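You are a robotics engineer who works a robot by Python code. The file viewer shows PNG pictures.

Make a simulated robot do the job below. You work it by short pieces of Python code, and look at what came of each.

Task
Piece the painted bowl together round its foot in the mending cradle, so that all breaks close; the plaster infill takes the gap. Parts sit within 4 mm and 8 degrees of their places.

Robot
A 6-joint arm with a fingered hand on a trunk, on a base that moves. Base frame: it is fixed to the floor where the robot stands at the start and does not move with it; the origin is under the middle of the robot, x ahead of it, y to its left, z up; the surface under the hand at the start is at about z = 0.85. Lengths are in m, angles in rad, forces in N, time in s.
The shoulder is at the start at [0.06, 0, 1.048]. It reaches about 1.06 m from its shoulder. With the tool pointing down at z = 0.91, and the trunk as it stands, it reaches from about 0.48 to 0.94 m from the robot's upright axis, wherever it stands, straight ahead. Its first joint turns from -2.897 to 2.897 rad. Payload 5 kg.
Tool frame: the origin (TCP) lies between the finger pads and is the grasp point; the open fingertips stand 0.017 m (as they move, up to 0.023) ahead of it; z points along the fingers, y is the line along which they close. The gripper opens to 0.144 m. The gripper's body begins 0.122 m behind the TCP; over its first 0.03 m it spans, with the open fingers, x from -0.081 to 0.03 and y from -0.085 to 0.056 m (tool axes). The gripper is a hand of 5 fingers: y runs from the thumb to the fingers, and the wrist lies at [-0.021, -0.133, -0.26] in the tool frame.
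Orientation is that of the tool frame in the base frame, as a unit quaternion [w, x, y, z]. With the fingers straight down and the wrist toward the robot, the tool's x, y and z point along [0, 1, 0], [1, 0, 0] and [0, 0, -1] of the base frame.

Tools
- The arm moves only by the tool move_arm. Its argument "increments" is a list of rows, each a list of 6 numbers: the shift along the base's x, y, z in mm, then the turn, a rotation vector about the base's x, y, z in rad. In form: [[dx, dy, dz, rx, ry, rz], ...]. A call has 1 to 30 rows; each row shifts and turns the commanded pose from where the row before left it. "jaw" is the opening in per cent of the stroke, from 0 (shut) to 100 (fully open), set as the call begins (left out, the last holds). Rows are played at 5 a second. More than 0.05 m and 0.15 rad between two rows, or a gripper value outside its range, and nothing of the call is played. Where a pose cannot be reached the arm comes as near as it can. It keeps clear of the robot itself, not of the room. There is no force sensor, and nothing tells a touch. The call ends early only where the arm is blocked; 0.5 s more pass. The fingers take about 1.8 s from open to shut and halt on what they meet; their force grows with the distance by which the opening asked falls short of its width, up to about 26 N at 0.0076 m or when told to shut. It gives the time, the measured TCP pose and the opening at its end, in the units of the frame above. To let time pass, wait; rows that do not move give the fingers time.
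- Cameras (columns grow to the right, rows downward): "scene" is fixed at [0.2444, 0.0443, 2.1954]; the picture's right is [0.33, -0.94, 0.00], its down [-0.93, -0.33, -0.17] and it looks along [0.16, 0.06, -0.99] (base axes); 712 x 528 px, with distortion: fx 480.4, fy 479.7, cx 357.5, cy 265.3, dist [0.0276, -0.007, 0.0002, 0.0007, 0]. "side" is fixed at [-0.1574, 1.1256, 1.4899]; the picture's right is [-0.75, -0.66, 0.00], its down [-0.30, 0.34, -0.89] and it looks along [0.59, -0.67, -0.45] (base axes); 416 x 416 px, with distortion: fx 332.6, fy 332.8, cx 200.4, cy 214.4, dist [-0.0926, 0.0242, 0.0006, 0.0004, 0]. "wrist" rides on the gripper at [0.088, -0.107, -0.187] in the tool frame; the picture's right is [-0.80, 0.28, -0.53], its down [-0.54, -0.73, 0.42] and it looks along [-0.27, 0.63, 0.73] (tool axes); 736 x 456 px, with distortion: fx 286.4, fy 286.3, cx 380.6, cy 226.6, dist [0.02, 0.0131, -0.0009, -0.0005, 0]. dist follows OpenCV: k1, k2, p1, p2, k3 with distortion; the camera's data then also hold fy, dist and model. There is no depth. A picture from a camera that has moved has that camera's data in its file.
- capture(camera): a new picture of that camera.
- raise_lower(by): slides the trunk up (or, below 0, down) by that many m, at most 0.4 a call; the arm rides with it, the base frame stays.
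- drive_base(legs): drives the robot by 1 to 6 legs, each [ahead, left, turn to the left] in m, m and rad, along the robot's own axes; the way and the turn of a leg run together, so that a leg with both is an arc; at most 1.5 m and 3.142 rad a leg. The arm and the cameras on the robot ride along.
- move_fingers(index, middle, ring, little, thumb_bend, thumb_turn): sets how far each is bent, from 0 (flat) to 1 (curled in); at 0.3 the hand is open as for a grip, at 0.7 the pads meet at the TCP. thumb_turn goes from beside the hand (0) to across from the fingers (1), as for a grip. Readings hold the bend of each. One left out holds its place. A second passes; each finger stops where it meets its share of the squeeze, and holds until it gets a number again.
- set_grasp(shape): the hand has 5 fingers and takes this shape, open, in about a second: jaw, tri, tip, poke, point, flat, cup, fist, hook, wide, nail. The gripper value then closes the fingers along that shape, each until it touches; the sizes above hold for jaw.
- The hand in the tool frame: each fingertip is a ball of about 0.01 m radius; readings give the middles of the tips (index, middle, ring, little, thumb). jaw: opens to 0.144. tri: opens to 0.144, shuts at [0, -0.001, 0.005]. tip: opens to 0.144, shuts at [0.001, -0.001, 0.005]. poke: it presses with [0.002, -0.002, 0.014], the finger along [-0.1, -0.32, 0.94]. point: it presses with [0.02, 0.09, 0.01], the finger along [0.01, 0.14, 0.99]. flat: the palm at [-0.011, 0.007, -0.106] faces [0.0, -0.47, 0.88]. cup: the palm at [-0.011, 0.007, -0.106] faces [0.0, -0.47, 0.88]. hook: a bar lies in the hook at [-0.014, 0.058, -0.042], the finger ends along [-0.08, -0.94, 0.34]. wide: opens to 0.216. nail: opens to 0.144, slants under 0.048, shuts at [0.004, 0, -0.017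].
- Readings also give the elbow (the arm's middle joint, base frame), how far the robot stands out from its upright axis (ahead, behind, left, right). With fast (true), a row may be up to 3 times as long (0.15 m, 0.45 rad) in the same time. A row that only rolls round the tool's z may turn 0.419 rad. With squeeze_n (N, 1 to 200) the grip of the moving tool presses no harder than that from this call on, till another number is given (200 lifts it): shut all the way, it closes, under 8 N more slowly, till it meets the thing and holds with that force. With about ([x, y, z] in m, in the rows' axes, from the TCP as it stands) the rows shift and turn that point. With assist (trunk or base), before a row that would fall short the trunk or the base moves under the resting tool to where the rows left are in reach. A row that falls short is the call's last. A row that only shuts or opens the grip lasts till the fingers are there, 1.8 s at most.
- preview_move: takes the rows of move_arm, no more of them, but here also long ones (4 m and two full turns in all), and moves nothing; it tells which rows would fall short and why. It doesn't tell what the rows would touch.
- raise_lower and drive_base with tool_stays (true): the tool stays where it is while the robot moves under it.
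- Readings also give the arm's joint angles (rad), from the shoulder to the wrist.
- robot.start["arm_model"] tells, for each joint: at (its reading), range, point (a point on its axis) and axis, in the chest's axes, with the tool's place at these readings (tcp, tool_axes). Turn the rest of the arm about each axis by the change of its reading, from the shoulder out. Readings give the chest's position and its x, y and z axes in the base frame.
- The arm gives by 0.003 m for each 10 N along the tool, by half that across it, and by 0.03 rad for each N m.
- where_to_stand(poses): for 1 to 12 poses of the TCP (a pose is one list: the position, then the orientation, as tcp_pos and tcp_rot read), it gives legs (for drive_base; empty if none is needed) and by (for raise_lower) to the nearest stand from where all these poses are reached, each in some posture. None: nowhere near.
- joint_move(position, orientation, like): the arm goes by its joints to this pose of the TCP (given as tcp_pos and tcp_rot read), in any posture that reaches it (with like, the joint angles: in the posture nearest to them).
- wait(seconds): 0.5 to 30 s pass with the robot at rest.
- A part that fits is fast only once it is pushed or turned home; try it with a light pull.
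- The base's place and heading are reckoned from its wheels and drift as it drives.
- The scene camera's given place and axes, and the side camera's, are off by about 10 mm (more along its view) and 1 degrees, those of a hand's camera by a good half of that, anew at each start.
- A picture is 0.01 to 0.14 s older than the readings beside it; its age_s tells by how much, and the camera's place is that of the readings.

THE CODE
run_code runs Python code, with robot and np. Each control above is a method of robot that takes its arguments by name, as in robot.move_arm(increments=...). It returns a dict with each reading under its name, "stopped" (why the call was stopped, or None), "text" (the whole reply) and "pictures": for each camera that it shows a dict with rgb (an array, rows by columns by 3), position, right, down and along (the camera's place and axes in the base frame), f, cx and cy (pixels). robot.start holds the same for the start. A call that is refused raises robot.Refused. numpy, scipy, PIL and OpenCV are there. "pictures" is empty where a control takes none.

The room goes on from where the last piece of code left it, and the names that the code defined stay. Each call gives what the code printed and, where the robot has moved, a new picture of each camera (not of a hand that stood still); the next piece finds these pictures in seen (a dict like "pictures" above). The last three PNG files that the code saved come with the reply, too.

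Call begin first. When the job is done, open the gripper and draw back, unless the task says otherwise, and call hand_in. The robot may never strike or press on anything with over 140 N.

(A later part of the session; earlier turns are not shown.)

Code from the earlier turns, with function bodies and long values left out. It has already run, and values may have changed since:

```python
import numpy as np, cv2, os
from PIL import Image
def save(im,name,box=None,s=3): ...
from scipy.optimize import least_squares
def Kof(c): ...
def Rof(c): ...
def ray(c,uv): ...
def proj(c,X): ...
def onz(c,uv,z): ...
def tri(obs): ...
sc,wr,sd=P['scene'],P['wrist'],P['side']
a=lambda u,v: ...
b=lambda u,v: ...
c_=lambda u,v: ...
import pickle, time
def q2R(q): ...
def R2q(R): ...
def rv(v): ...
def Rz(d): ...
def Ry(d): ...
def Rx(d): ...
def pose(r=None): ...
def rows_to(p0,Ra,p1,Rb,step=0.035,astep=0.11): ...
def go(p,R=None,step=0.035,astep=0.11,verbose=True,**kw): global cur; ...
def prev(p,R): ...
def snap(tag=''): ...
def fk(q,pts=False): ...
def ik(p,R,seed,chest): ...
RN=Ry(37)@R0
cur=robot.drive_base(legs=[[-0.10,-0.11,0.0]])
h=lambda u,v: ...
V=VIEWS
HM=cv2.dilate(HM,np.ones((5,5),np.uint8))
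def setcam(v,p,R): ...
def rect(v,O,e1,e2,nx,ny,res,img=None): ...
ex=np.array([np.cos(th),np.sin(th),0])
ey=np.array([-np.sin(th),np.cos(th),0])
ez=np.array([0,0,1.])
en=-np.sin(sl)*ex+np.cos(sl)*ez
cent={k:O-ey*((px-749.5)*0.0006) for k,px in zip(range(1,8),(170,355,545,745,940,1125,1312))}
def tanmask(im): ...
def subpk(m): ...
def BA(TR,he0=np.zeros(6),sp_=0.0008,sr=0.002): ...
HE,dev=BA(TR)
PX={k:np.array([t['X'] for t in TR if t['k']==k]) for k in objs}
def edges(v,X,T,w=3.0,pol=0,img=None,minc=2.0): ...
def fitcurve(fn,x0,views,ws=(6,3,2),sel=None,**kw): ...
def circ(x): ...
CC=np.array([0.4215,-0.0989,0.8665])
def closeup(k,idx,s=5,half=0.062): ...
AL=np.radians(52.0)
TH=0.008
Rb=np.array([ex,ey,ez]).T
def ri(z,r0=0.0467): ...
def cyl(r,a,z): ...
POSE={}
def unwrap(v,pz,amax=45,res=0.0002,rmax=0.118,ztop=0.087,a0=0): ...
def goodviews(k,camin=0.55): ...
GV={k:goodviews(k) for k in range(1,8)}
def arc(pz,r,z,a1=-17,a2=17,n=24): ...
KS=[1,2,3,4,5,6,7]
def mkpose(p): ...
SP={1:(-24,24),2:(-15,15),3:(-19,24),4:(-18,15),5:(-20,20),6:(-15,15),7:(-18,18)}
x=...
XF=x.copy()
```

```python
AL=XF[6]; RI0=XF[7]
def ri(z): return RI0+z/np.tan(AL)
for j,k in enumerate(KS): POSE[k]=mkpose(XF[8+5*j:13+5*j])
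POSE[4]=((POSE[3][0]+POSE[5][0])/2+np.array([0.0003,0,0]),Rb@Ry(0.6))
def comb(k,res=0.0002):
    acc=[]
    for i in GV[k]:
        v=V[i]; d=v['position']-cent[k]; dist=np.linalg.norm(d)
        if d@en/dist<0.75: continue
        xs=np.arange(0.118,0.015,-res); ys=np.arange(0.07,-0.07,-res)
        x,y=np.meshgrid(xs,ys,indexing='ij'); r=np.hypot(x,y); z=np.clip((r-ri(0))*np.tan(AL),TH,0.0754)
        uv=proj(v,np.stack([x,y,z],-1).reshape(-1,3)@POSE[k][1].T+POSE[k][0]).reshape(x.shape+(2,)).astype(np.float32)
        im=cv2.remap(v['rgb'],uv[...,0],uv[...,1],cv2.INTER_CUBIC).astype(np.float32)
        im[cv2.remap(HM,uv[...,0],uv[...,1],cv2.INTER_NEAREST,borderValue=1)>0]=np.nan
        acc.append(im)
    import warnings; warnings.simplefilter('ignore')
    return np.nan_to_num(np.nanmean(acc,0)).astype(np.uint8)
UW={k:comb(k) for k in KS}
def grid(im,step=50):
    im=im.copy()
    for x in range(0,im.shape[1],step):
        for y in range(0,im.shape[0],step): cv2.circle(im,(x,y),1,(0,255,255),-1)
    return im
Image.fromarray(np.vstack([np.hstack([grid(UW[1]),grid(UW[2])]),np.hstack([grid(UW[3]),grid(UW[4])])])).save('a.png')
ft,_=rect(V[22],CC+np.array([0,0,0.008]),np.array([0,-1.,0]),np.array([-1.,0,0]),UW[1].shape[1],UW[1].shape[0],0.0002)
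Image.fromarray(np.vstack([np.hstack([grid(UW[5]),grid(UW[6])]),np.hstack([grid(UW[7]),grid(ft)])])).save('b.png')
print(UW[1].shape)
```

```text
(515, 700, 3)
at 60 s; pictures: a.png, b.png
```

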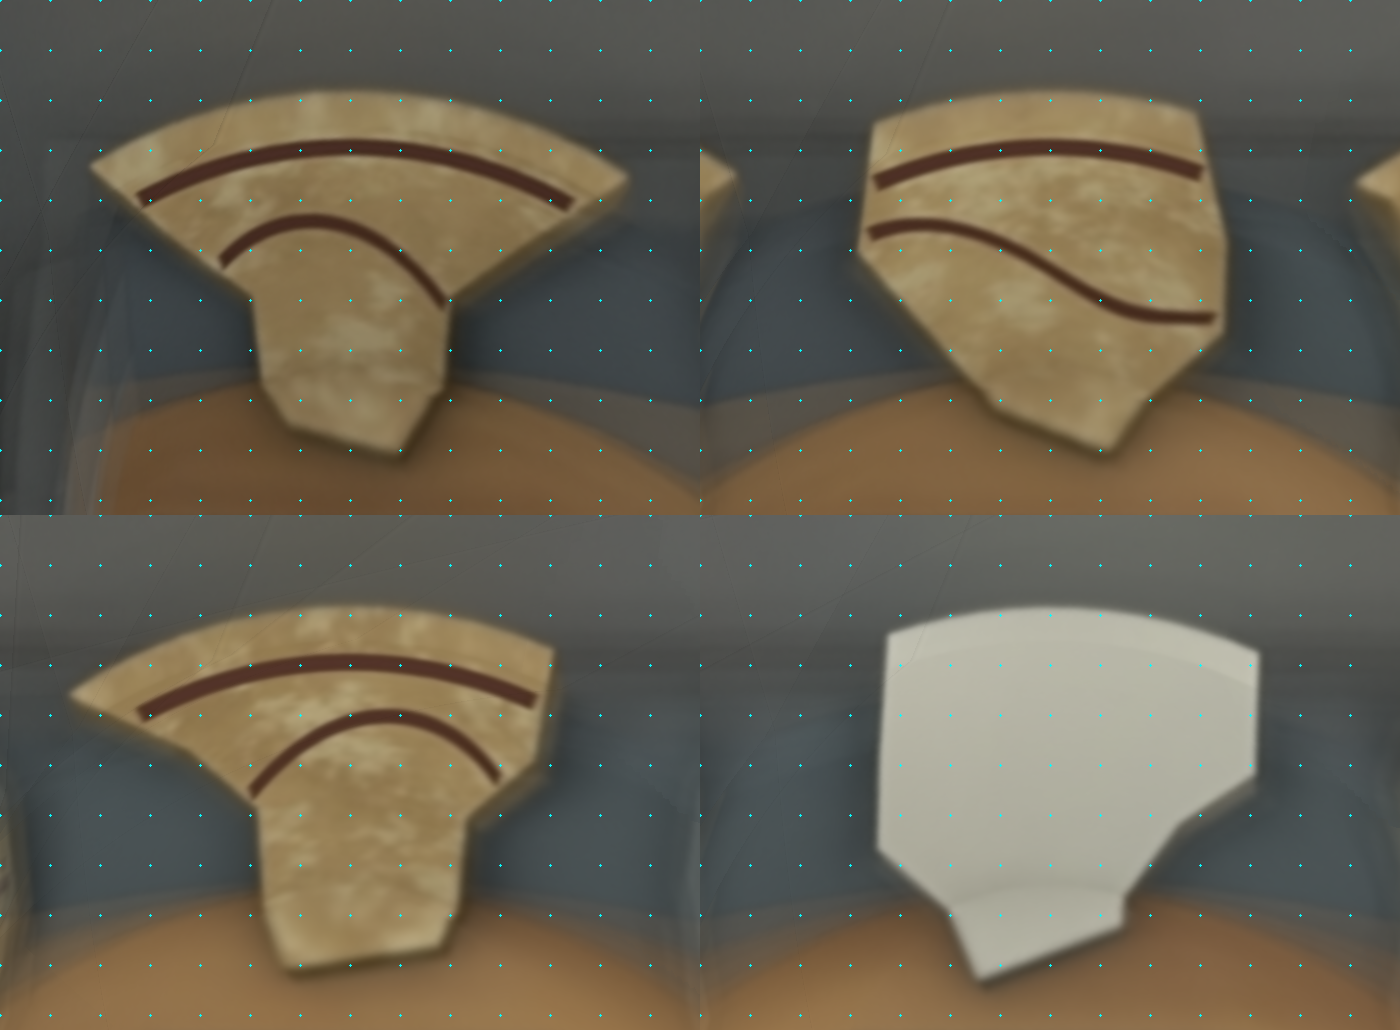

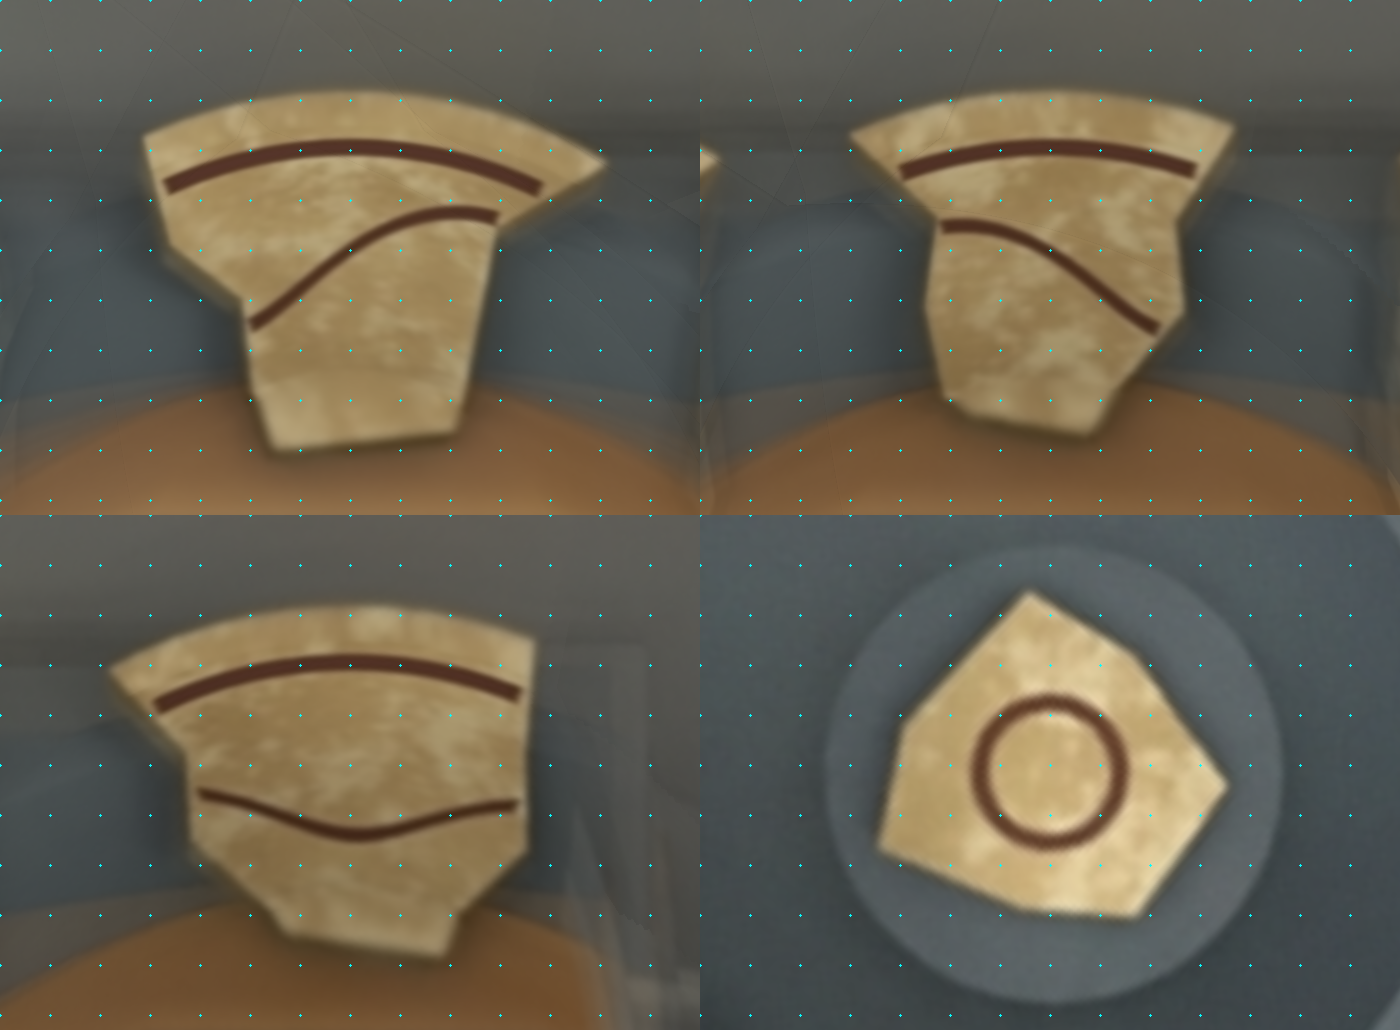

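```python
OUT={1:([(90,166),(165,232),(252,295),(263,385),(288,424)],[(629,177),(532,243),(451,302),(444,388),(400,454)]),
2:([(173,125),(158,250),(222,328),(285,395),(294,407)],[(497,113),(527,240),(523,333),(446,400),(408,451)]),
3:([(69,179),(188,236),(258,290),(265,390),(285,454)],[(553,135),(535,245),(466,302),(459,392),(441,432)]),
4:([(188,119),(182,235),(178,335),(249,393),(278,465)],[(559,138),(555,259),(478,311),(424,384),(422,410)]),
5:([(143,137),(170,245),(241,298),(254,390),(273,449)],[(607,162),(497,228),(481,315),(464,395),(455,431)]),
6:([(149,134),(237,218),(225,305),(244,397),(270,414)],[(535,126),(476,220),(484,311),(416,388),(388,434)]),
7:([(109,154),(185,236),(191,327),(268,395),(287,418)],[(535,126),(526,238),(527,335),(460,396),(443,441)])}
px2=lambda p:np.c_[0.118-np.array(p)[:,1]*0.0002,0.07-np.array(p)[:,0]*0.0002]
pol=lambda P:(np.hypot(P[:,0],P[:,1])*1000,np.degrees(np.arctan2(P[:,1],P[:,0])))
SIDE={k:(px2(a),px2(b)) for k,(a,b) in OUT.items()}
for k in KS:
    for nm,Pp in zip('LR',SIDE[k]):
        r,a=pol(Pp); print(k,nm,r.round(1),a.round(1),'rel',(a-a[-1]).round(1))
FV=np.array([(329,76),(436,139),(528,270),(437,402),(321,393),(178,333),(203,215)],float)
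FV=np.c_[-(FV[:,1]-257)*0.0002,-(FV[:,0]-349.5)*0.0002]
print('foot',*[a.round(1) for a in pol(FV)])
print('rows: R of k ; cols: L of j (clockwise neighbour)')
for k in KS:
    row=[]
    for j in KS:
        r1,a1=pol(SIDE[k][1]); r2,a2=pol(SIDE[j][0]); d=np.average(a1-a2,weights=r1**2)
        row.append('%4.1f'%(np.sqrt(((SIDE[j][0]@Rz(d)[:2,:2].T-SIDE[k][1])**2).sum(1).mean())*1000))
    print(k,row)
```

```text
1 L [99.5 80.6 62.2 44.5 35.4] [31.5 27.3 18.4 23.  20.5] rel [11.   6.8 -2.1  2.5  0. ]
1 R [99.7 78.4 61.  44.6 29. ] [-34.  -27.7 -19.3 -25.  -20.2] rel [-13.9  -7.5   0.9  -4.8   0. ]
2 L [99.5 78.1 58.3 41.1 38.3] [20.8 29.5 26.  18.4 17. ] rel [ 3.8 12.4  9.   1.4  0. ]
2 R [99.8 78.4 62.  42.6 30.1] [-17.1 -26.8 -33.9 -26.8 -22.6] rel [  5.5  -4.2 -11.3  -4.2   0. ]
3 L [99.6 77.9 62.8 43.5 30.1] [34.4 24.6 17.  23.  25.5] rel [ 8.8 -1.  -8.5 -2.5  0. ]
3 R [99.6 78.3 62.1 45.2 36.5] [-24.  -28.2 -21.9 -28.8 -29.9] rel [5.9 1.7 8.  1.1 0. ]
4 L [99.6 78.5 61.5 44.3 28.9] [19.  25.3 34.  27.1 29.9] rel [-11.   -4.6   4.1  -2.8   0. ]
4 R [99.6 77.9 61.4 43.8 38.8] [-24.8 -31.8 -24.6 -19.8 -21.8] rel [ -3.  -10.   -2.8   2.    0. ]
5 L [99.6 77.8 62.3 44.4 32.1] [24.6 27.6 20.5 25.6 28.6] rel [-4.1 -1.1 -8.2 -3.   0. ]
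5 R [99.8 78.1 60.9 45.2 38.1] [-31.  -22.1 -25.5 -30.3 -33.4] rel [ 2.5 11.3  8.   3.1  0. ]
6 L [99.7 77.8 62.2 44.  38.7] [23.8 16.9 23.7 28.8 24.4] rel [-0.7 -7.5 -0.8  4.3  0. ]
6 R [99.9 78.2 61.9 42.5 32.1] [-21.7 -18.8 -25.7 -18.1 -13.7] rel [ -8.   -5.1 -12.   -4.4   0. ]
7 L [99.6 78.1 61.5 42.3 36.6] [28.9 25.  31.2 22.8 20.1] rel [ 8.8  4.9 11.   2.7  0. ]
7 R [99.9 78.7 62.1 44.6 35.1] [-21.7 -26.6 -34.8 -29.6 -32. ] rel [10.2  5.4 -2.8  2.4  0. ]
foot [36.4 29.3 35.8 33.9 27.8 37.5 30.5] [   6.5  -36.2  -94.2 -148.9  168.2  113.9   74. ]
rows: R of k ; cols: L of j (clockwise neighbour)
1 ['12.8', ' 8.3', '14.2', ' 0.8', ' 8.1', ' 9.0', ' 8.8']
2 [' 4.4', '11.8', ' 1.1', '13.8', ' 7.3', ' 8.7', ' 8.6']
3 [' 6.8', ' 6.8', ' 8.6', ' 8.0', ' 6.2', ' 4.5', ' 1.6']
4 [' 8.4', ' 9.4', ' 9.3', ' 8.9', ' 6.9', ' 0.8', ' 5.6']
5 [' 8.8', ' 2.4', '11.9', ' 7.3', ' 5.9', ' 8.6', ' 6.4']
6 [' 6.7', ' 7.1', ' 8.1', ' 8.0', ' 1.5', ' 6.7', ' 7.3']
7 [' 1.0', ' 9.0', ' 3.6', '12.5', ' 5.6', ' 7.6', ' 6.6']
at 60 s; pictures: none, as the robot has not moved
```

```python
cs=np.array([POSE[k][0] for k in (1,2,3,5,6,7)]); dvec=np.linalg.svd(cs-cs.mean(0))[2][0]; dvec*=np.sign(dvec[1])
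th=np.arctan2(-dvec[0],dvec[1]); print('rack yaw',np.degrees(th))
ex=np.array([np.cos(th),np.sin(th),0]); ey=np.array([-np.sin(th),np.cos(th),0]); RK=np.array([ex,ey,ez]).T
OR=cs.mean(0); OR[2]=0
def toR(X): return (np.array(X)-OR)@RK
def frR(L): return np.array(L)@RK.T+OR
print('centres',toR(cs), 'cradle',toR(CC))
# right end of the rack, rectified on the end plane, and top views
ims=[]
for i in (0,13,14):
    v=V[i]; Oc=frR([0.08,-0.41,0.87]); d=Oc-v['position']; d/=np.linalg.norm(d); e1=np.cross(d,ex); e1/=np.linalg.norm(e1); e2=np.cross(d,e1)
    ims.append(rect(v,Oc,e1,e2,480,600,0.0003)[0])
ims2=[]
for i in (7,20,6):
    v=V[i]; Oc=frR([0.08,0.41,0.87]); d=Oc-v['position']; d/=np.linalg.norm(d); e1=np.cross(d,ex); e1/=np.linalg.norm(e1); e2=np.cross(d,e1)
    ims2.append(rect(v,Oc,e1,e2,480,600,0.0003)[0])
im=np.vstack([np.hstack(ims),np.hstack(ims2)]); im=(255*(im/255.)**0.7).astype(np.uint8)
Image.fromarray(im).save('a.png')
```

```text
rack yaw -4.281091093981315
centres [[ 0.      0.3539  0.8562]
 [ 0.      0.236   0.8563]
 [ 0.      0.1182  0.8562]
 [-0.0003 -0.1181  0.8563]
 [ 0.0001 -0.2361  0.8558]
 [ 0.0001 -0.3539  0.8559]] cradle [-0.0983  0.0001  0.8665]
at 60 s; pictures: a.png
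```

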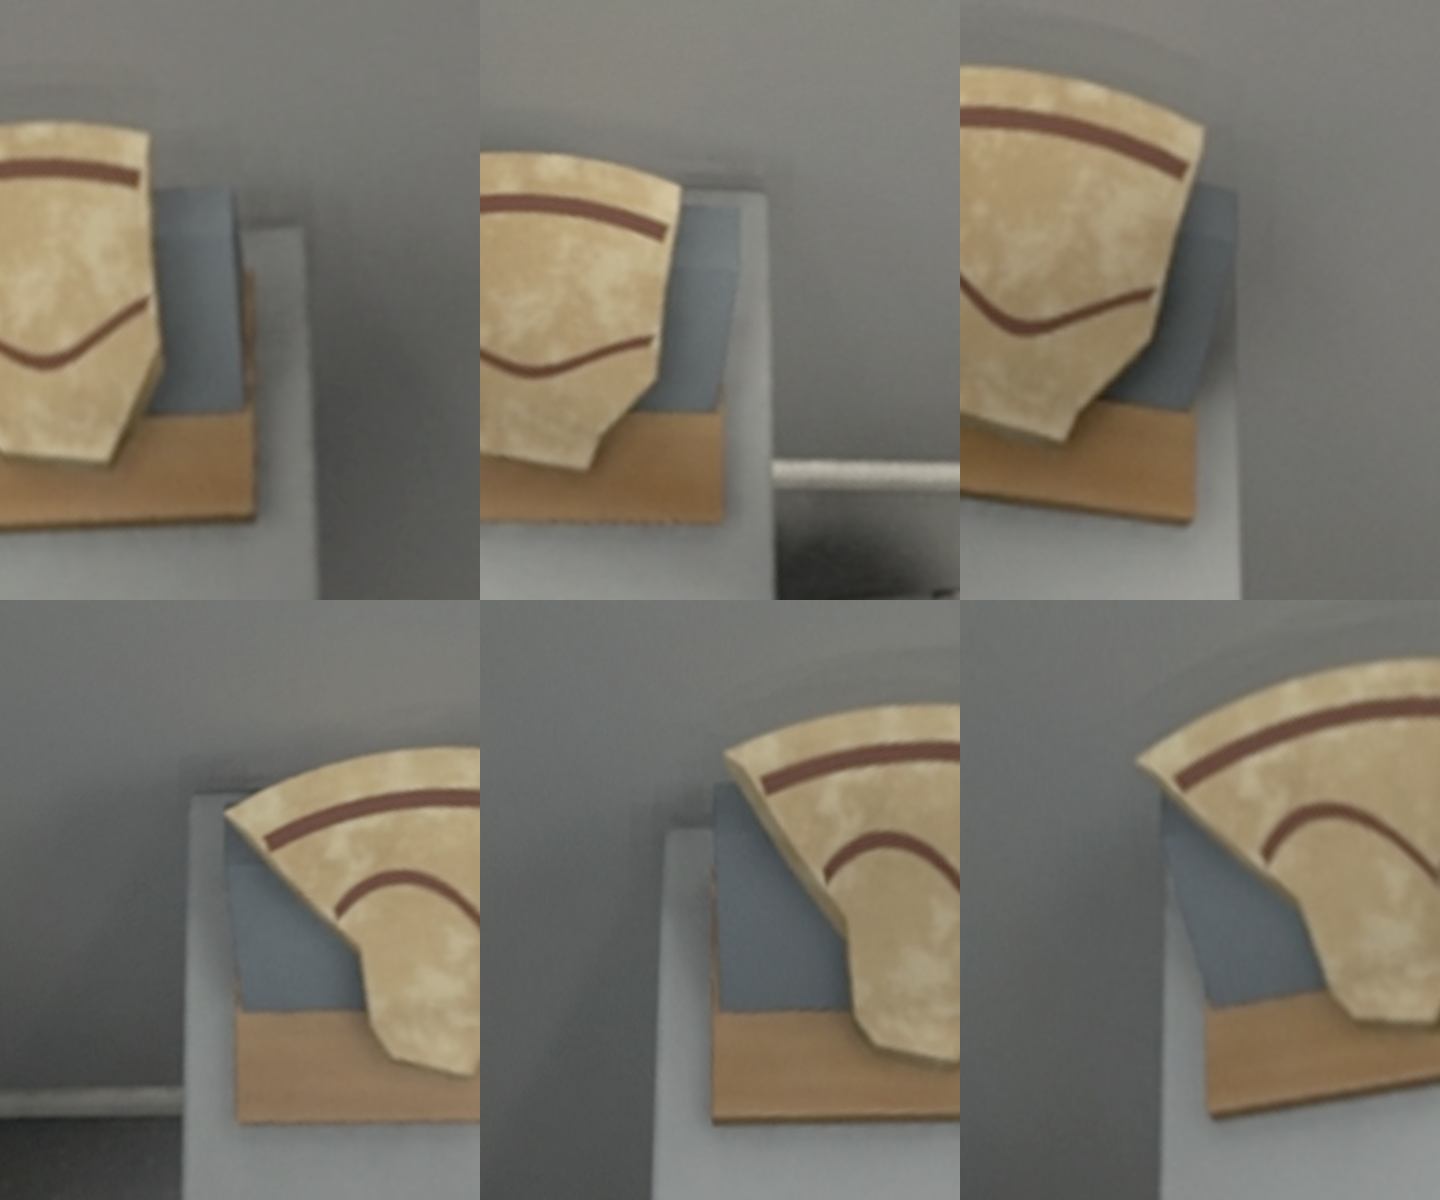

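```python
def cu(i,Oc,px,py,nx=480,ny=600,res=0.0003):
    v=V[i]; d=Oc-v['position']; d/=np.linalg.norm(d); e1=np.cross(d,ex); e1/=np.linalg.norm(e1); e2=np.cross(d,e1)
    return (v,proj(v,Oc+(px%nx-(nx-1)/2)*res*e1+(py%ny-(ny-1)/2)*res*e2)[0])
A=frR([0.08,-0.41,0.87]); B=frR([0.08,0.41,0.87])
for nm,o in {'tab back R':[cu(0,A,302,228),cu(13,A,765,194)],'rack top back R':[cu(0,A,229,185),cu(13,A,741,209),cu(14,A,1237,191)],'rack top front R':[cu(0,A,233,232),cu(13,A,739,268),cu(14,A,1232,242)],'rack foot R':[cu(0,A,243,412),cu(13,A,717,411),cu(14,A,1190,410)],'board front R':[cu(0,A,254,516),cu(13,A,723,520),cu(14,A,1192,518)],'tab back L':[cu(7,B,192,796),cu(20,B,666,830)],'rack foot L':[cu(7,B,244,1010),cu(20,B,720,1010),cu(6,B,1210,1006)]}.items():
    X,e=tri(o); print(nm,toR(X),e)
# baseboard: rectify on the floor and on a vertical plane
ims=[]
for i in (13,14,0,12,7,20):
    y0=-0.75 if i in(13,14,0,12) else 0.75
    im,bad=rect(V[i],frR([0.15,y0,0.0]),-ey,-ex,700,200,0.001); ims.append((255*(im/255.)**0.6).astype(np.uint8))
    for r in range(0,200,20): cv2.line(ims[-1],(0,r),(8 if r!=100 else 20,r),(0,255,255),1)
    print(i,toR(V[i]['position']))
Image.fromarray(np.vstack([np.hstack(ims[0:2]),np.hstack(ims[2:4]),np.hstack(ims[4:6])])).save('a.png')
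```

```text
tab back R [ 0.1215 -0.4284  0.85  ] [np.float64(0.2), np.float64(0.3)]
rack top back R [ 0.0975 -0.4104  0.9029] [np.float64(0.4), np.float64(0.6), np.float64(0.1)]
rack top front R [ 0.0821 -0.4105  0.8993] [np.float64(0.5), np.float64(0.6), np.float64(0.6)]
rack foot R [ 0.0477 -0.4105  0.8595] [np.float64(0.5), np.float64(0.4), np.float64(0.3)]
board front R [ 0.0158 -0.413   0.855 ] [np.float64(0.3), np.float64(0.3), np.float64(0.3)]
tab back L [0.1215 0.4283 0.8502] [np.float64(0.4), np.float64(0.4)]
rack foot L [0.0481 0.4101 0.8601] [np.float64(0.3), np.float64(0.4), np.float64(0.2)]
13 [-0.013  -0.3545  1.2279]
14 [-0.1279 -0.3031  1.1845]
0 [-0.1725 -0.4416  1.223 ]
12 [-0.0186 -0.2296  1.2284]
7 [-0.0239  0.3677  1.227 ]
20 [-0.1307  0.3975  1.183 ]
at 60 s; pictures: a.png
```

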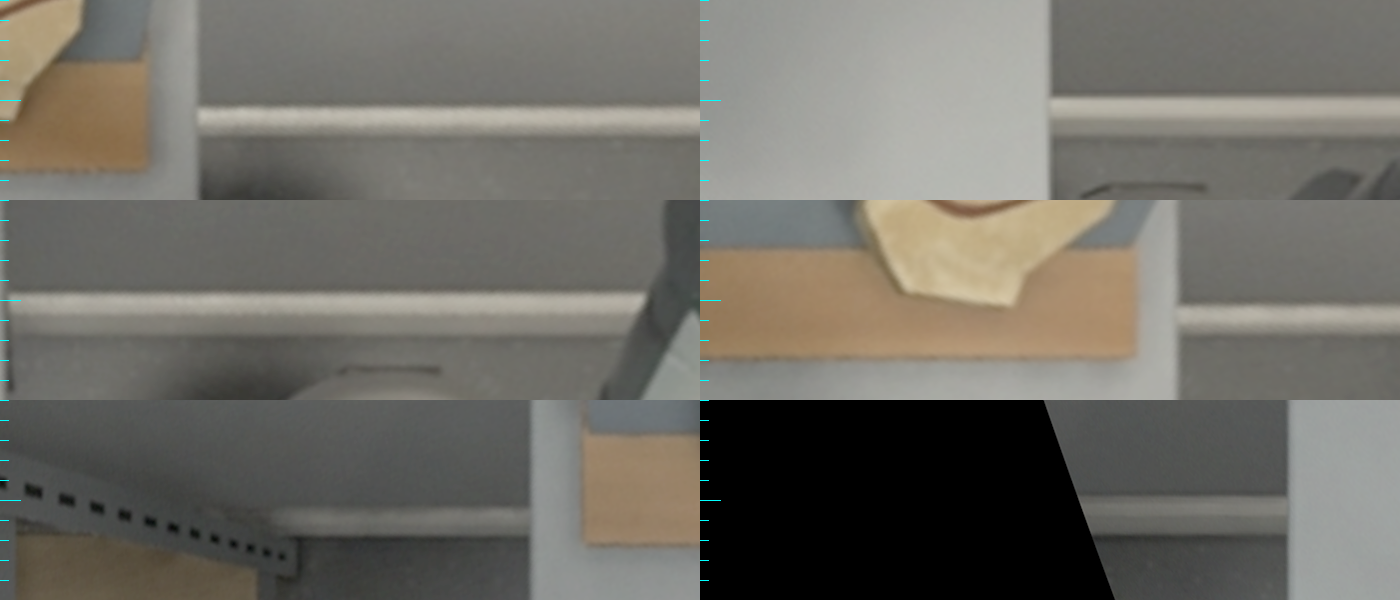

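```python
pickle.dump(dict(V=V,POSE=POSE,SIDE=SIDE,FV=FV,HE=HE,XF=XF),open('state1.pkl','wb'))
go([0.40,-0.11,1.10],Rz(60)@RN)
go([0.36,-0.11,1.12],Rz(0)@RN)
# side-on to the scene camera: tool x up
chest=np.array(cur['chest position'])
def mkR(x,z):
    z=np.array(z,float); z/=np.linalg.norm(z); x=np.array(x,float); x-=z*(x@z); x/=np.linalg.norm(x); return np.array([x,np.cross(z,x),z]).T
for zdir,p in [([1,0.6,0],[0.36,0.15,1.5]),([1,1,0],[0.33,0.2,1.55]),([0.3,1,0],[0.28,0.2,1.55])]:
    R=mkR([0,0,1],zdir); q,e=ik(np.array(p),R,cur['joint angles'],chest); print(q,e,fk(q,True)[2]+chest); print(prev(p,R)[:300])
```

```text
at [ 0.3996 -0.1108  1.0986] err mm [-0.4 -0.8 -1.4] deg [ 0.3 -0.1 -0.3] q [-0.061, 0.089, 0.0, 1.597, -0.534, 1.751, -1.518] t 63.1
at [ 0.3596 -0.1095  1.1203] err mm [-0.4  0.5  0.3] deg [ 0.3  0.1 -0. ] q [0.051, -0.007, 0.0, 1.655, -0.56, 1.803, -0.613] t 65.5
[-1.1489 -0.5052  0.      1.9215 -1.9539  1.4941  2.5455] 6.104440120800276e-15 [[-0.0391 -0.1092  0.8767]
 [-0.0392 -0.1091  1.0484]
 [-0.0953 -0.2338  1.3769]
 [-0.0447 -0.1211  1.4358]
 [ 0.0683  0.1304  1.4786]
 [ 0.1379  0.1231  1.4787]]
would fall short: row 5, 6, 7, 8 (row 5: the arm would meet the robot's body; short by 0.059 m and 0.279 rad; another posture of the arm reaches the last pose; with assist the robot looks for a place from which the rows are in reach)
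fingertips at the last pose, as now bent (base frame): [[0.406, 0.
[-1.1777 -0.5284  0.      1.8085 -1.7494  1.2499  2.4612] 3.1521131404019417e-15 [[-0.0391 -0.1092  0.8767]
 [-0.0392 -0.1091  1.0484]
 [-0.0946 -0.2424  1.3737]
 [-0.0507 -0.1366  1.4488]
 [ 0.0518  0.1103  1.5286]
 [ 0.1211  0.12    1.5287]]
would fall short: row 4, 5, 6, 7 (row 4: the arm would meet the robot's body; short by 0.011 m and 0.035 rad; another posture of the arm reaches the last pose; with assist the robot looks for a place from which the rows are in reach)
fingertips at the last pose, as now bent (base frame): [[0.39, 0.1
[-0.698  -0.7457  0.      1.9218 -0.2834  0.4625  1.6072] 1.2295070310901145e-14 [[-0.0391 -0.1092  0.8767]
 [-0.0392 -0.1091  1.0484]
 [-0.201  -0.2447  1.3348]
 [-0.1197 -0.1765  1.4214]
 [ 0.0776 -0.0109  1.5286]
 [ 0.134   0.0305  1.5287]]
would fall short: row 5, 6 (row 5: the arm would meet the robot's body; short by 0.087 m and 0.279 rad; the last pose is in reach with the trunk moved by -0.05 m; with assist the robot looks for a place from which the rows are in reach)
fingertips at the last pose, as now bent (base frame): [[0.358,
at 65 s; pictures: scene, wrist, side
```

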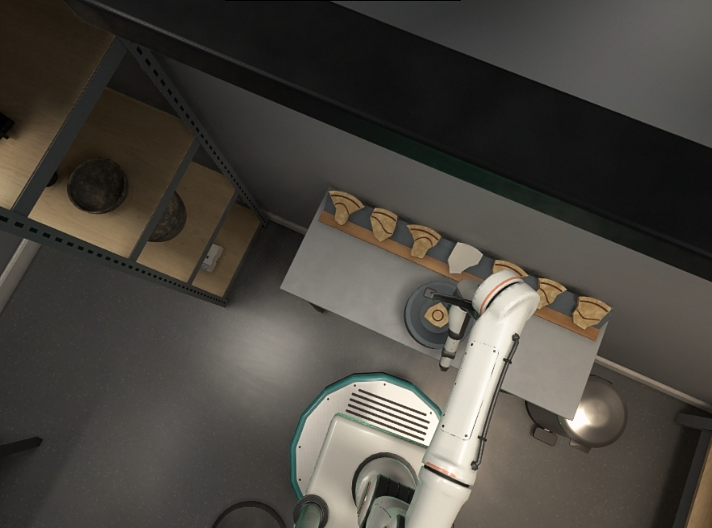

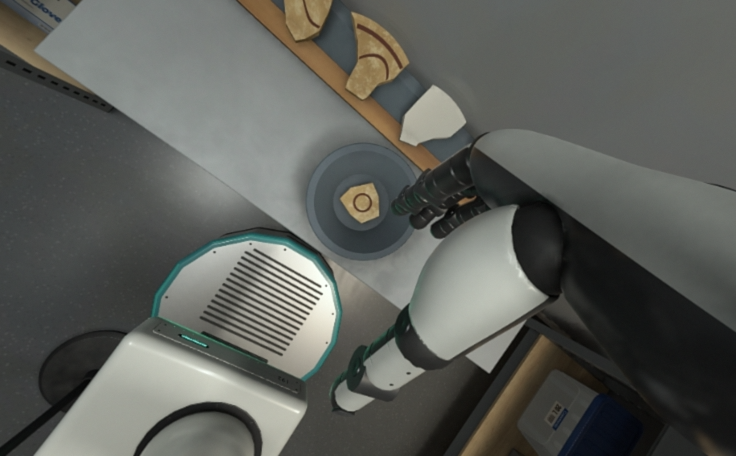

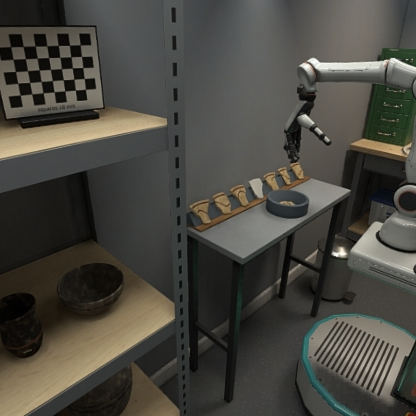

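```python
FK_log=[]; HP=[]
for b in (0.0,0.15,0.3,0.4,0.5,0.6,0.7,0.8,0.9,1.0):
    cur=robot.move_fingers(index=b,middle=b,ring=b,little=b,thumb_bend=0.1)
    FK_log.append((cur['bend'],np.array(cur['fingertips']))); print(b,cur['bend'],(np.array(cur['fingertips'])[:4]*1000).round(1).tolist())
    if b in (0.0,0.5,0.7,0.9): HP.append(robot.capture(camera='wrist')['pictures']['wrist']['rgb'])
cur=robot.move_fingers(index=0.1,middle=0.1,ring=0.1,little=0.1)
TK_log=[]
for b in (0.0,0.3,0.4,0.5,0.6,0.7,0.8,0.9,1.0):
    cur=robot.move_fingers(thumb_bend=b)
    TK_log.append((cur['bend'],np.array(cur['fingertips']))); print(b,cur['bend'],(np.array(cur['fingertips'])[4]*1000).round(1).tolist())
    if b in (0.7,0.9): HP.append(robot.capture(camera='wrist')['pictures']['wrist']['rgb'])
cur=robot.set_grasp(shape='jaw')
g=lambda im:cv2.resize((255*(im[80:440,300:640]/255.)**0.6).astype(np.uint8),None,fx=1.5,fy=1.5,interpolation=cv2.INTER_CUBIC)
Image.fromarray(np.vstack([np.hstack([g(i) for i in HP[:3]]),np.hstack([g(i) for i in HP[3:6]])])).save('a.png')
```

```text
0.0 [0.2, 0.11, 0.07, 0.18, 0.08, 0.98] [[13.8, 102.9, -6.5], [-15.4, 128.5, -12.9], [-46.2, 127.6, -23.2], [-70.2, 93.0, -35.4]]
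0.15 [0.16, 0.15, 0.15, 0.15, 0.09, 0.99] [[11.9, 107.9, -7.9], [-17.1, 119.0, -3.5], [-43.0, 114.7, -13.4], [-68.3, 94.3, -36.9]]
0.3 [0.3, 0.29, 0.3, 0.3, 0.07, 0.97] [[8.3, 82.0, 4.5], [-14.6, 84.1, 5.2], [-38.8, 83.5, 1.1], [-60.9, 80.3, -27.2]]
0.4 [0.33, 0.4, 0.4, 0.41, 0.11, 0.97] [[9.1, 78.9, 3.6], [-15.1, 63.8, 4.9], [-38.9, 65.4, 0.8], [-59.8, 66.7, -18.8]]
0.5 [0.5, 0.5, 0.5, 0.42, 0.07, 0.97] [[9.5, 47.0, 6.5], [-15.9, 45.6, 5.0], [-38.8, 47.1, -0.3], [-63.4, 63.5, -18.1]]
0.6 [0.6, 0.6, 0.6, 0.45, 0.07, 0.97] [[9.0, 27.4, 6.0], [-15.6, 28.7, 5.2], [-39.8, 29.0, 0.1], [-66.9, 55.0, -15.7]]
0.7 [0.7, 0.7, 0.7, 0.58, 0.07, 0.97] [[9.2, 9.7, 5.8], [-15.9, 9.6, 5.1], [-39.4, 10.7, -0.4], [-66.6, 28.5, -11.7]]
0.8 [0.75, 0.77, 0.77, 0.72, 0.08, 0.98] [[7.4, -7.2, -5.8], [-13.5, -10.9, -13.4], [-35.9, -12.1, -17.6], [-59.8, 5.5, -18.1]]
0.9 [0.8, 0.85, 0.85, 0.78, 0.09, 0.99] [[6.2, -19.0, -20.2], [-13.0, -22.5, -38.5], [-33.3, -27.7, -44.5], [-50.1, -13.8, -32.7]]
1.0 [0.85, 0.93, 0.93, 0.85, 0.09, 0.99] [[5.8, -25.0, -38.0], [-12.5, -24.8, -61.4], [-33.2, -30.0, -70.5], [-46.8, -27.7, -50.0]]
0.0 [0.43, 0.58, 0.65, 0.49, 0.0, 1.0] [-2.9, -110.5, -10.7]
0.3 [0.2, 0.25, 0.31, 0.14, 0.35, 0.97] [1.4, -83.4, 2.2]
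0.4 [0.11, 0.14, 0.18, 0.1, 0.13, 1.0] [0.0, -83.1, 2.2]
0.5 [0.1, 0.1, 0.1, 0.1, 0.18, 1.0] [7.2, -76.8, 4.1]
0.6 [0.1, 0.1, 0.1, 0.1, 0.17, 1.0] [6.2, -59.7, 7.3]
0.7 [0.1, 0.1, 0.1, 0.1, 0.32, 1.0] [4.8, -34.7, 9.7]
0.8 [0.1, 0.1, 0.1, 0.1, 0.82, 1.0] [11.7, -20.8, 8.1]
0.9 [0.1, 0.1, 0.1, 0.09, 0.82, 0.88] [-1.9, 11.7, -2.5]
1.0 [0.1, 0.1, 0.1, 0.09, 1.0, 0.86] [6.1, 45.1, -33.3]
at 92 s; pictures: scene, wrist, side, a.png
```

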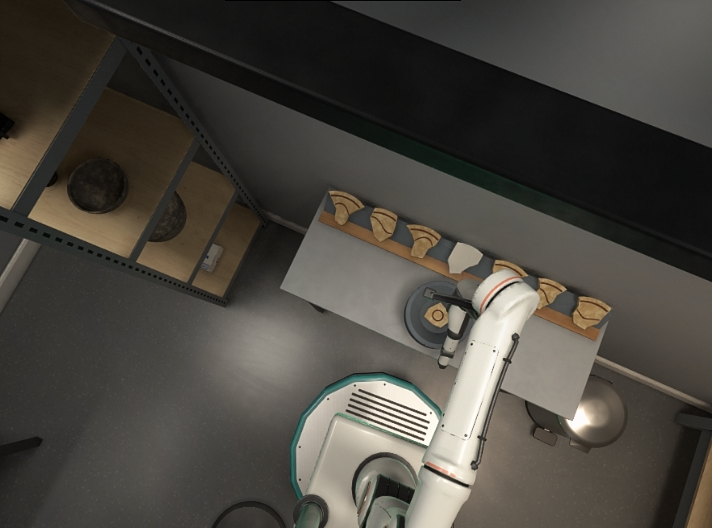

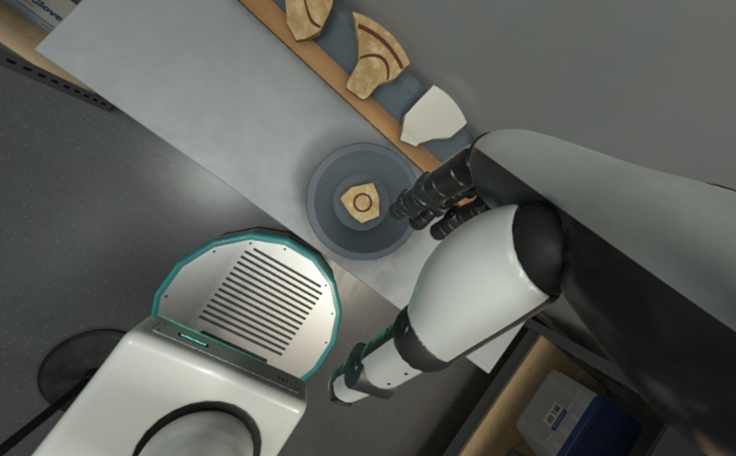

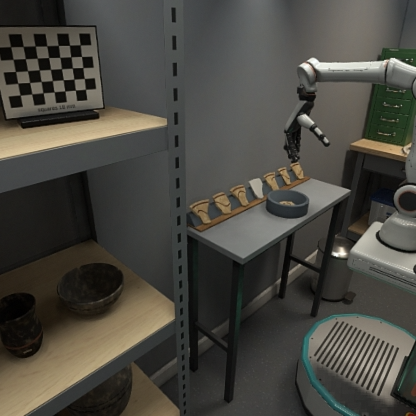

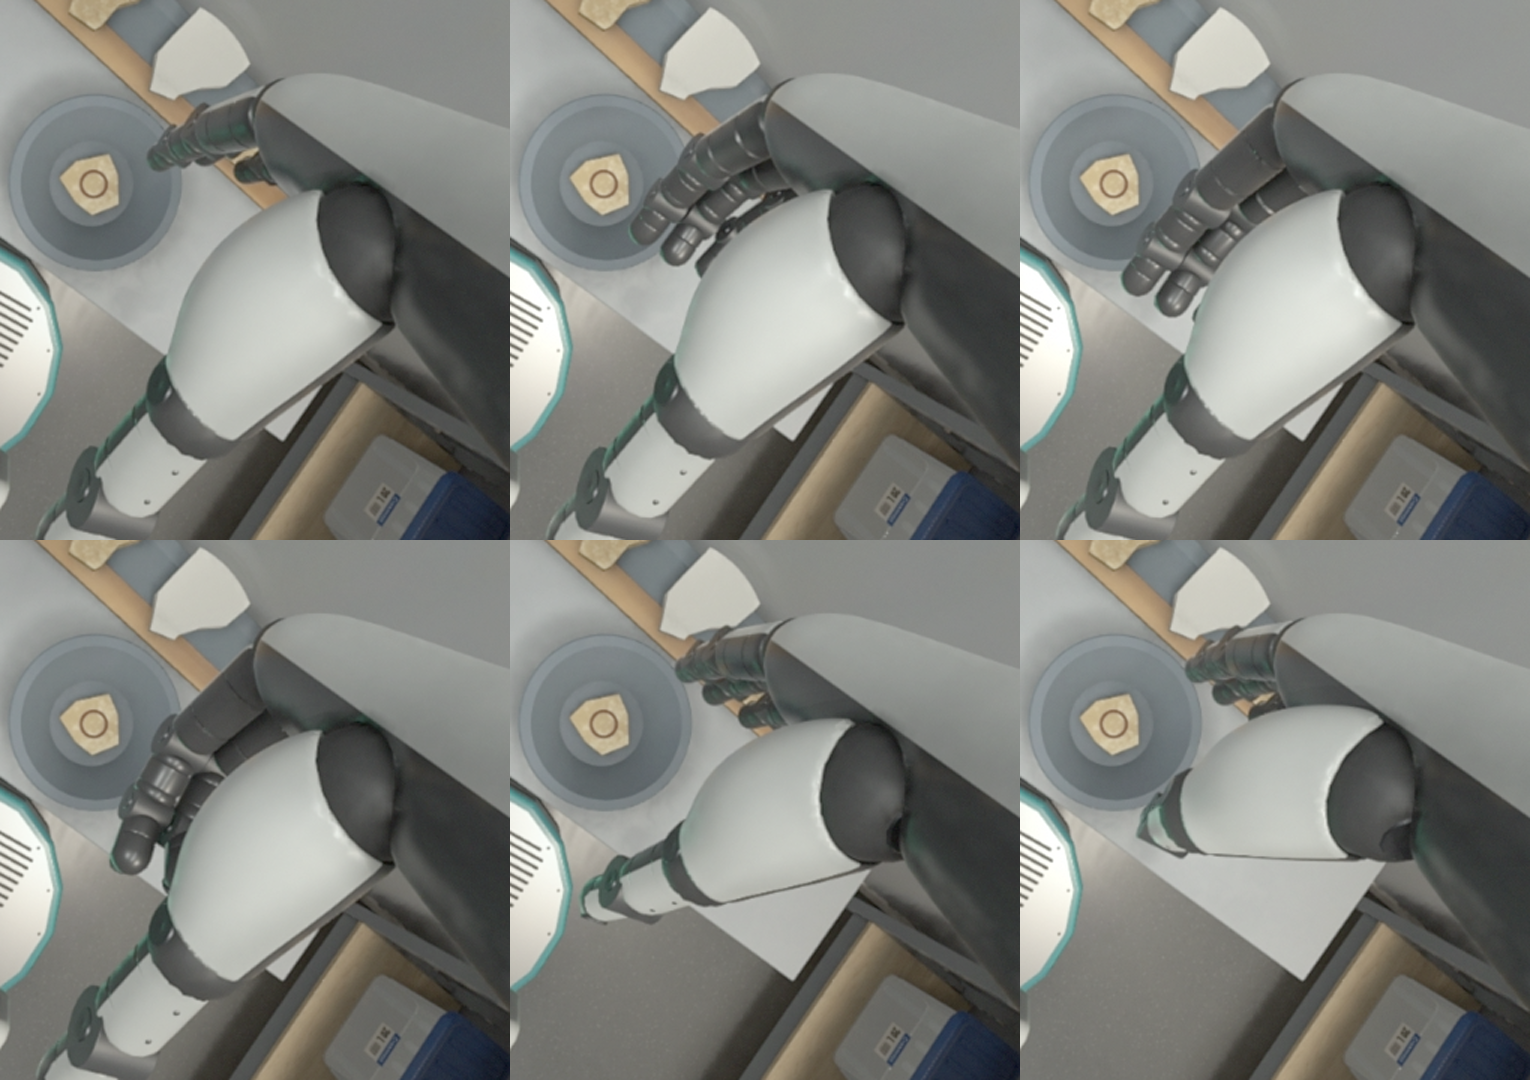

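```python
Z=[0.]*6
HP=[]
for sh in ('tri','tip','nail'):
    cur=robot.set_grasp(shape=sh)
    for j in (100,25,4):
        cur=robot.move_arm(increments=[Z]*8,jaw=j)
        print(sh,j,cur['gripper_width'],cur['bend'],(np.array(cur['fingertips'])*1000).round(0).astype(int).tolist())
        if j<100: HP.append(cur['pictures']['wrist']['rgb'] if 'wrist' in cur['pictures'] else robot.capture(camera='wrist')['pictures']['wrist']['rgb'])
Image.fromarray(np.vstack([np.hstack([g(i) for i in HP[0::2]]),np.hstack([g(i) for i in HP[1::2]])])).save('a.png')
```

```text
tri 100 0.1354 [0.31, 0.3, 0.95, 0.96, 0.34, 0.97] [[12, 81, 4], [-12, 82, 6], [-35, -10, -78], [-51, -10, -88], [0, -82, 3]]
tri 25 0.0352 [0.6, 0.6, 0.95, 0.96, 0.61, 1.0] [[12, 28, 5], [-14, 28, 6], [-35, -9, -77], [-52, -11, -88], [1, -29, 5]]
tri 4 0.0056 [0.68, 0.69, 0.95, 0.96, 0.69, 1.0] [[13, 12, 7], [-12, 13, 5], [-35, -10, -79], [-52, -11, -87], [0, -14, 4]]
tip 100 0.1315 [0.31, 0.93, 0.95, 0.96, 0.32, 0.97] [[0, 81, 4], [-12, -6, -67], [-35, -10, -79], [-52, -11, -87], [0, -83, 3]]
tip 25 0.0377 [0.6, 0.93, 0.95, 0.96, 0.59, 1.0] [[0, 27, 6], [-12, -5, -67], [-35, -10, -79], [-52, -11, -88], [0, -30, 4]]
tip 4 0.0055 [0.68, 0.93, 0.95, 0.96, 0.69, 1.0] [[2, 13, 6], [-14, -5, -66], [-35, -10, -78], [-52, -11, -88], [0, -14, 5]]
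nail 100 0.1363 [0.31, 0.93, 0.95, 0.96, 0.31, 0.97] [[0, 81, 4], [-14, -5, -66], [-35, -10, -78], [-52, -11, -88], [0, -83, 3]]
nail 25 0.0361 [0.71, 0.93, 0.95, 0.96, 0.48, 1.0] [[3, 27, -16], [-14, -5, -66], [-35, -10, -78], [-52, -12, -87], [3, -30, -17]]
nail 4 0.0052 [0.74, 0.93, 0.95, 0.96, 0.54, 1.0] [[5, 14, -16], [-12, -5, -66], [-35, -9, -79], [-52, -12, -88], [3, -14, -17]]
at 120 s; pictures: scene, wrist, side, a.png
```

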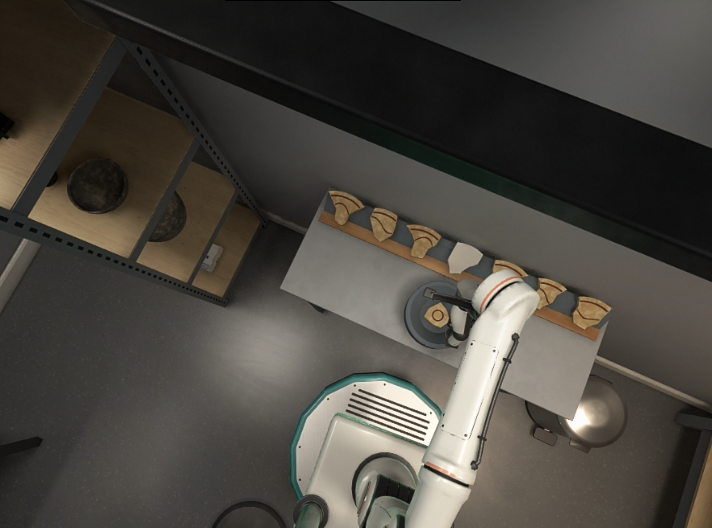

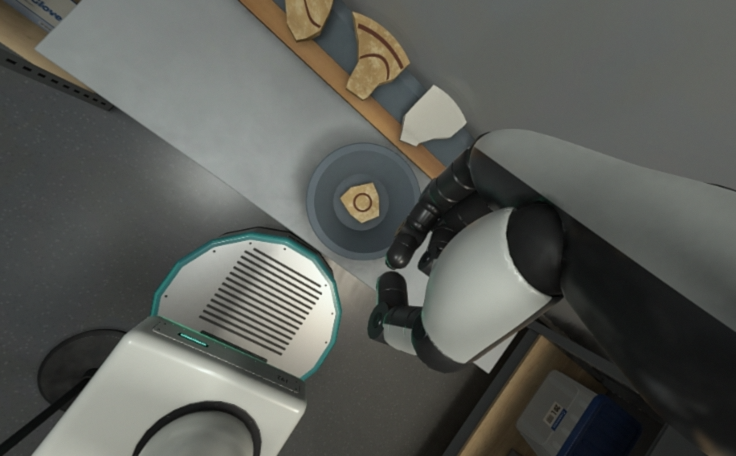

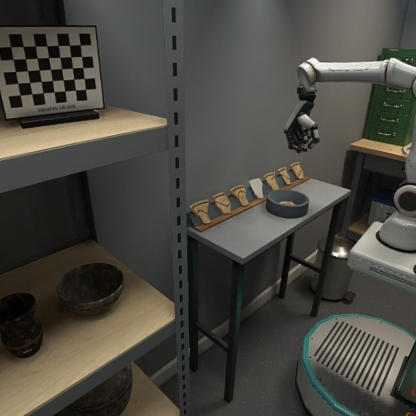

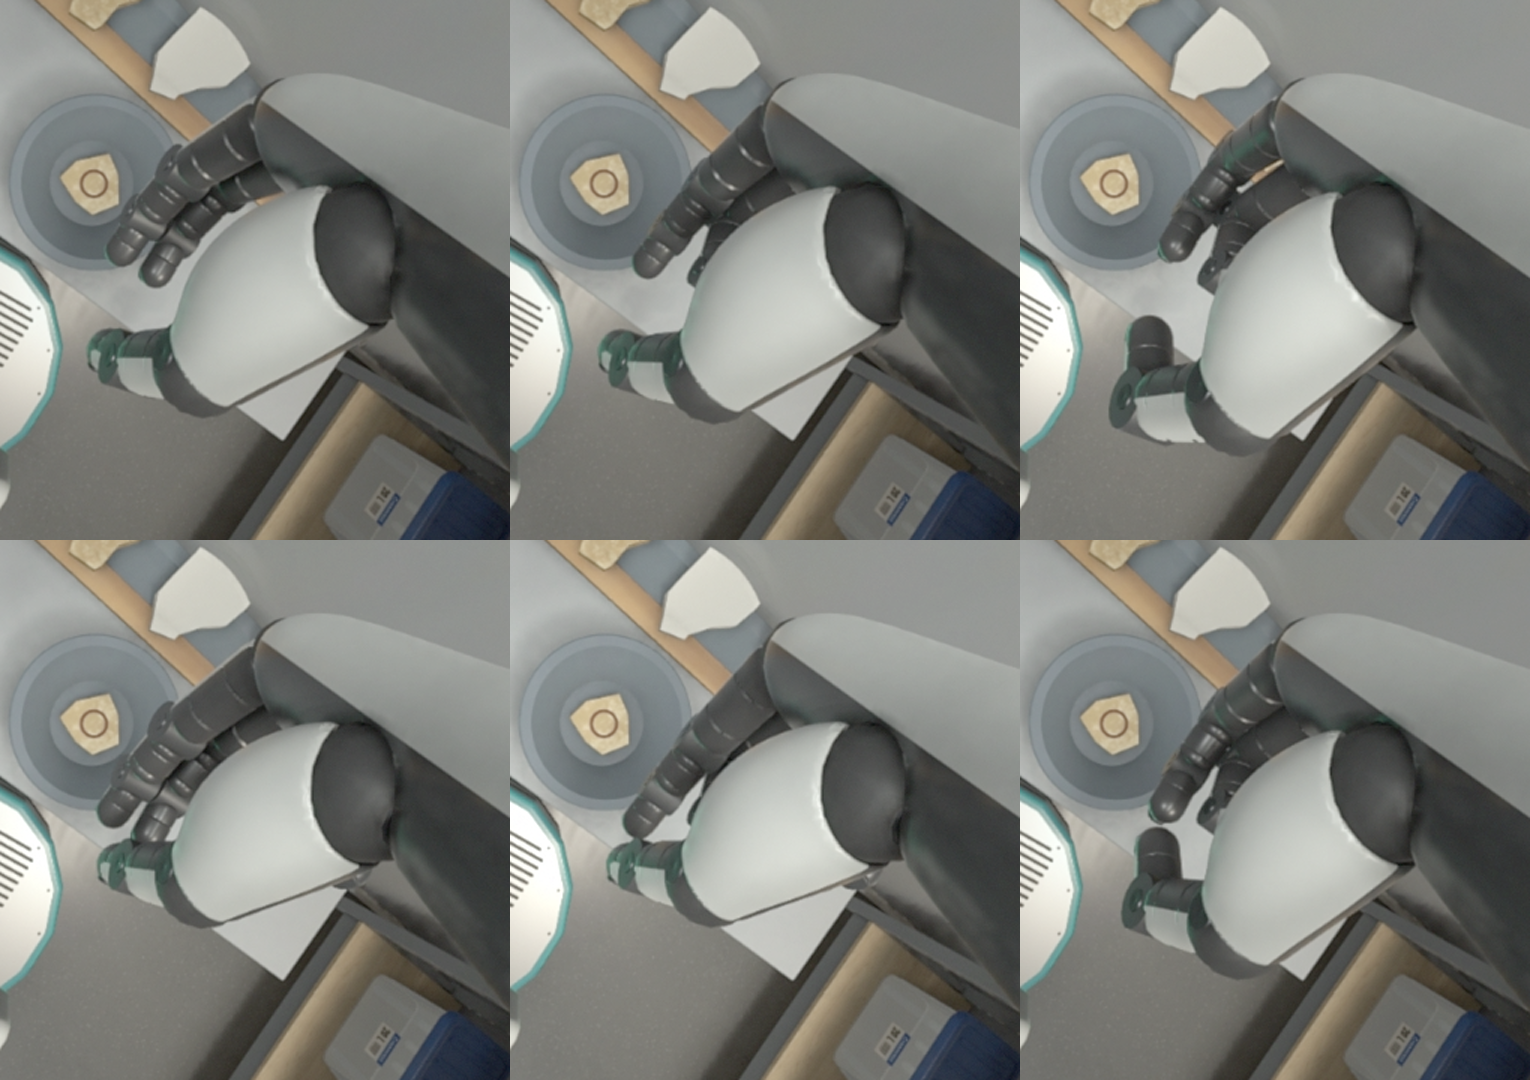

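```python
cur=robot.set_grasp(shape='tri'); cur=robot.move_arm(increments=[Z]*6,jaw=25)
for p in ([0.10,0.42,1.15],[0.08,0.46,1.18]):
    p=np.array(p); xdir=sd['position']-(p+[0,0,0.05]); xdir/=np.linalg.norm(xdir)
    for zd in ([0,0.3,-1],[-0.3,0.3,-1],[0.3,0.3,-1]):
        z=np.array(zd)-xdir*(xdir@zd); R=mkR(xdir,z); q,e=ik(p,R,[-1.2,0.2,0,1.5,-1.2,1.5,1.3],chest); print(p,zd,q,round(e,4),proj(sd,p)); print(prev(p,R)[:160])
for p in ([0.22,0.36,1.40],[0.25,0.3,1.38]):
    p=np.array(p); xdir=sc['position']-p; xdir/=np.linalg.norm(xdir)
    for zd in ([0.5,0.85,0],[0,1,0]):
        z=np.array(zd)-xdir*(xdir@zd); R=mkR(xdir,z); q,e=ik(p,R,[-1.2,0.2,0,1.5,-1.2,1.5,1.3],chest); print(p,zd,q,round(e,4),proj(sc,p)); print(prev(p,R)[:160])
```

```text
[0.1  0.42 1.15] [0, 0.3, -1] [-1.4971 -0.2147  0.      1.9549 -0.9928  1.0421  1.3275] 0.0 [[316.1029 208.6238]]
every row is in reach
fingertips at the last pose, as now bent (base frame): [[0.122, 0.441, 1.151], [0.13, 0.42, 1.143], [0.104, 0.357, 1.209], [0.108, 0.338, 
[0.1  0.42 1.15] [-0.3, 0.3, -1] [-1.3239 -0.1508  0.      1.8205 -0.5481  1.0806  0.8715] 0.0 [[316.1029 208.6238]]
every row is in reach
fingertips at the last pose, as now bent (base frame): [[0.12, 0.443, 1.144], [0.128, 0.422, 1.136], [0.123, 0.364, 1.211], [0.13, 0.345, 
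[0.1  0.42 1.15] [0.3, 0.3, -1] [-1.6646 -0.2039  0.      2.0615 -1.4642  1.1991  1.7025] 0.0 [[316.1029 208.6238]]
every row is in reach
fingertips at the last pose, as now bent (base frame): [[0.123, 0.439, 1.158], [0.131, 0.417, 1.15], [0.084, 0.353, 1.202], [0.086, 0.334,
[0.08 0.46 1.18] [0, 0.3, -1] [-1.557  -0.0962  0.      1.7633 -1.0251  1.1757  1.2764] 0.0 [[319.1507 204.9603]]
every row is in reach
fingertips at the last pose, as now bent (base frame): [[0.102, 0.481, 1.181], [0.11, 0.459, 1.174], [0.083, 0.398, 1.24], [0.087, 0.379, 
[0.08 0.46 1.18] [-0.3, 0.3, -1] [-1.3969 -0.0384  0.      1.6286 -0.6279  1.2171  0.889 ] 0.0 [[319.1507 204.9603]]
every row is in reach
fingertips at the last pose, as now bent (base frame): [[0.1, 0.483, 1.174], [0.108, 0.461, 1.167], [0.103, 0.405, 1.242], [0.109, 0.386, 
[0.08 0.46 1.18] [0.3, 0.3, -1] [-1.7062 -0.0877  0.      1.8704 -1.4538  1.3001  1.599 ] 0.0 [[319.1507 204.9603]]
every row is in reach
fingertips at the last pose, as now bent (base frame): [[0.103, 0.479, 1.188], [0.11, 0.457, 1.181], [0.064, 0.394, 1.233], [0.065, 0.374,
[0.22 0.36 1.4 ] [0.5, 0.85, 0] [-1.6356 -0.3073  0.      1.9803 -2.0711  1.6219  3.002 ] 0.0615 [[172.7972 297.1442]]
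would fall short: row 4, 5, 6, 7, 8 (row 4: the arm would meet the robot's body; short by 0.038 m and 0.14 rad; another posture of the arm reaches the last pose
[0.22 0.36 1.4 ] [0, 1, 0] [-1.0903 -0.5072  0.      2.3888  0.5335 -0.726   1.6756] 0.0 [[172.7972 297.1442]]
would fall short: row 5, 6, 7 (row 5: the arm would meet the robot's body; short by 0.067 m and 0.227 rad; another posture of the arm reaches the last pose; wit
[0.25 0.3  1.38] [0.5, 0.85, 0] [-1.5262 -0.5296  0.      2.1956 -2.0193  1.4376  3.002 ] 0.0586 [[216.9316 293.4498]]
would fall short: row 4, 5, 6, 7, 8 (row 4: the arm would meet the robot's body; short by 0.023 m and 0.087 rad; another posture of the arm reaches the last pos
[0.25 0.3  1.38] [0, 1, 0] [-0.8178 -0.6272  0.      2.4807 -0.0049 -0.6207  2.0735] 0.0 [[216.9316 293.4498]]
would fall short: row 5, 6, 7 (row 5: the arm would meet the robot's body; short by 0.033 m and 0.122 rad; another posture of the arm reaches the last pose; wit
at 124 s; pictures: scene, wrist, side
```

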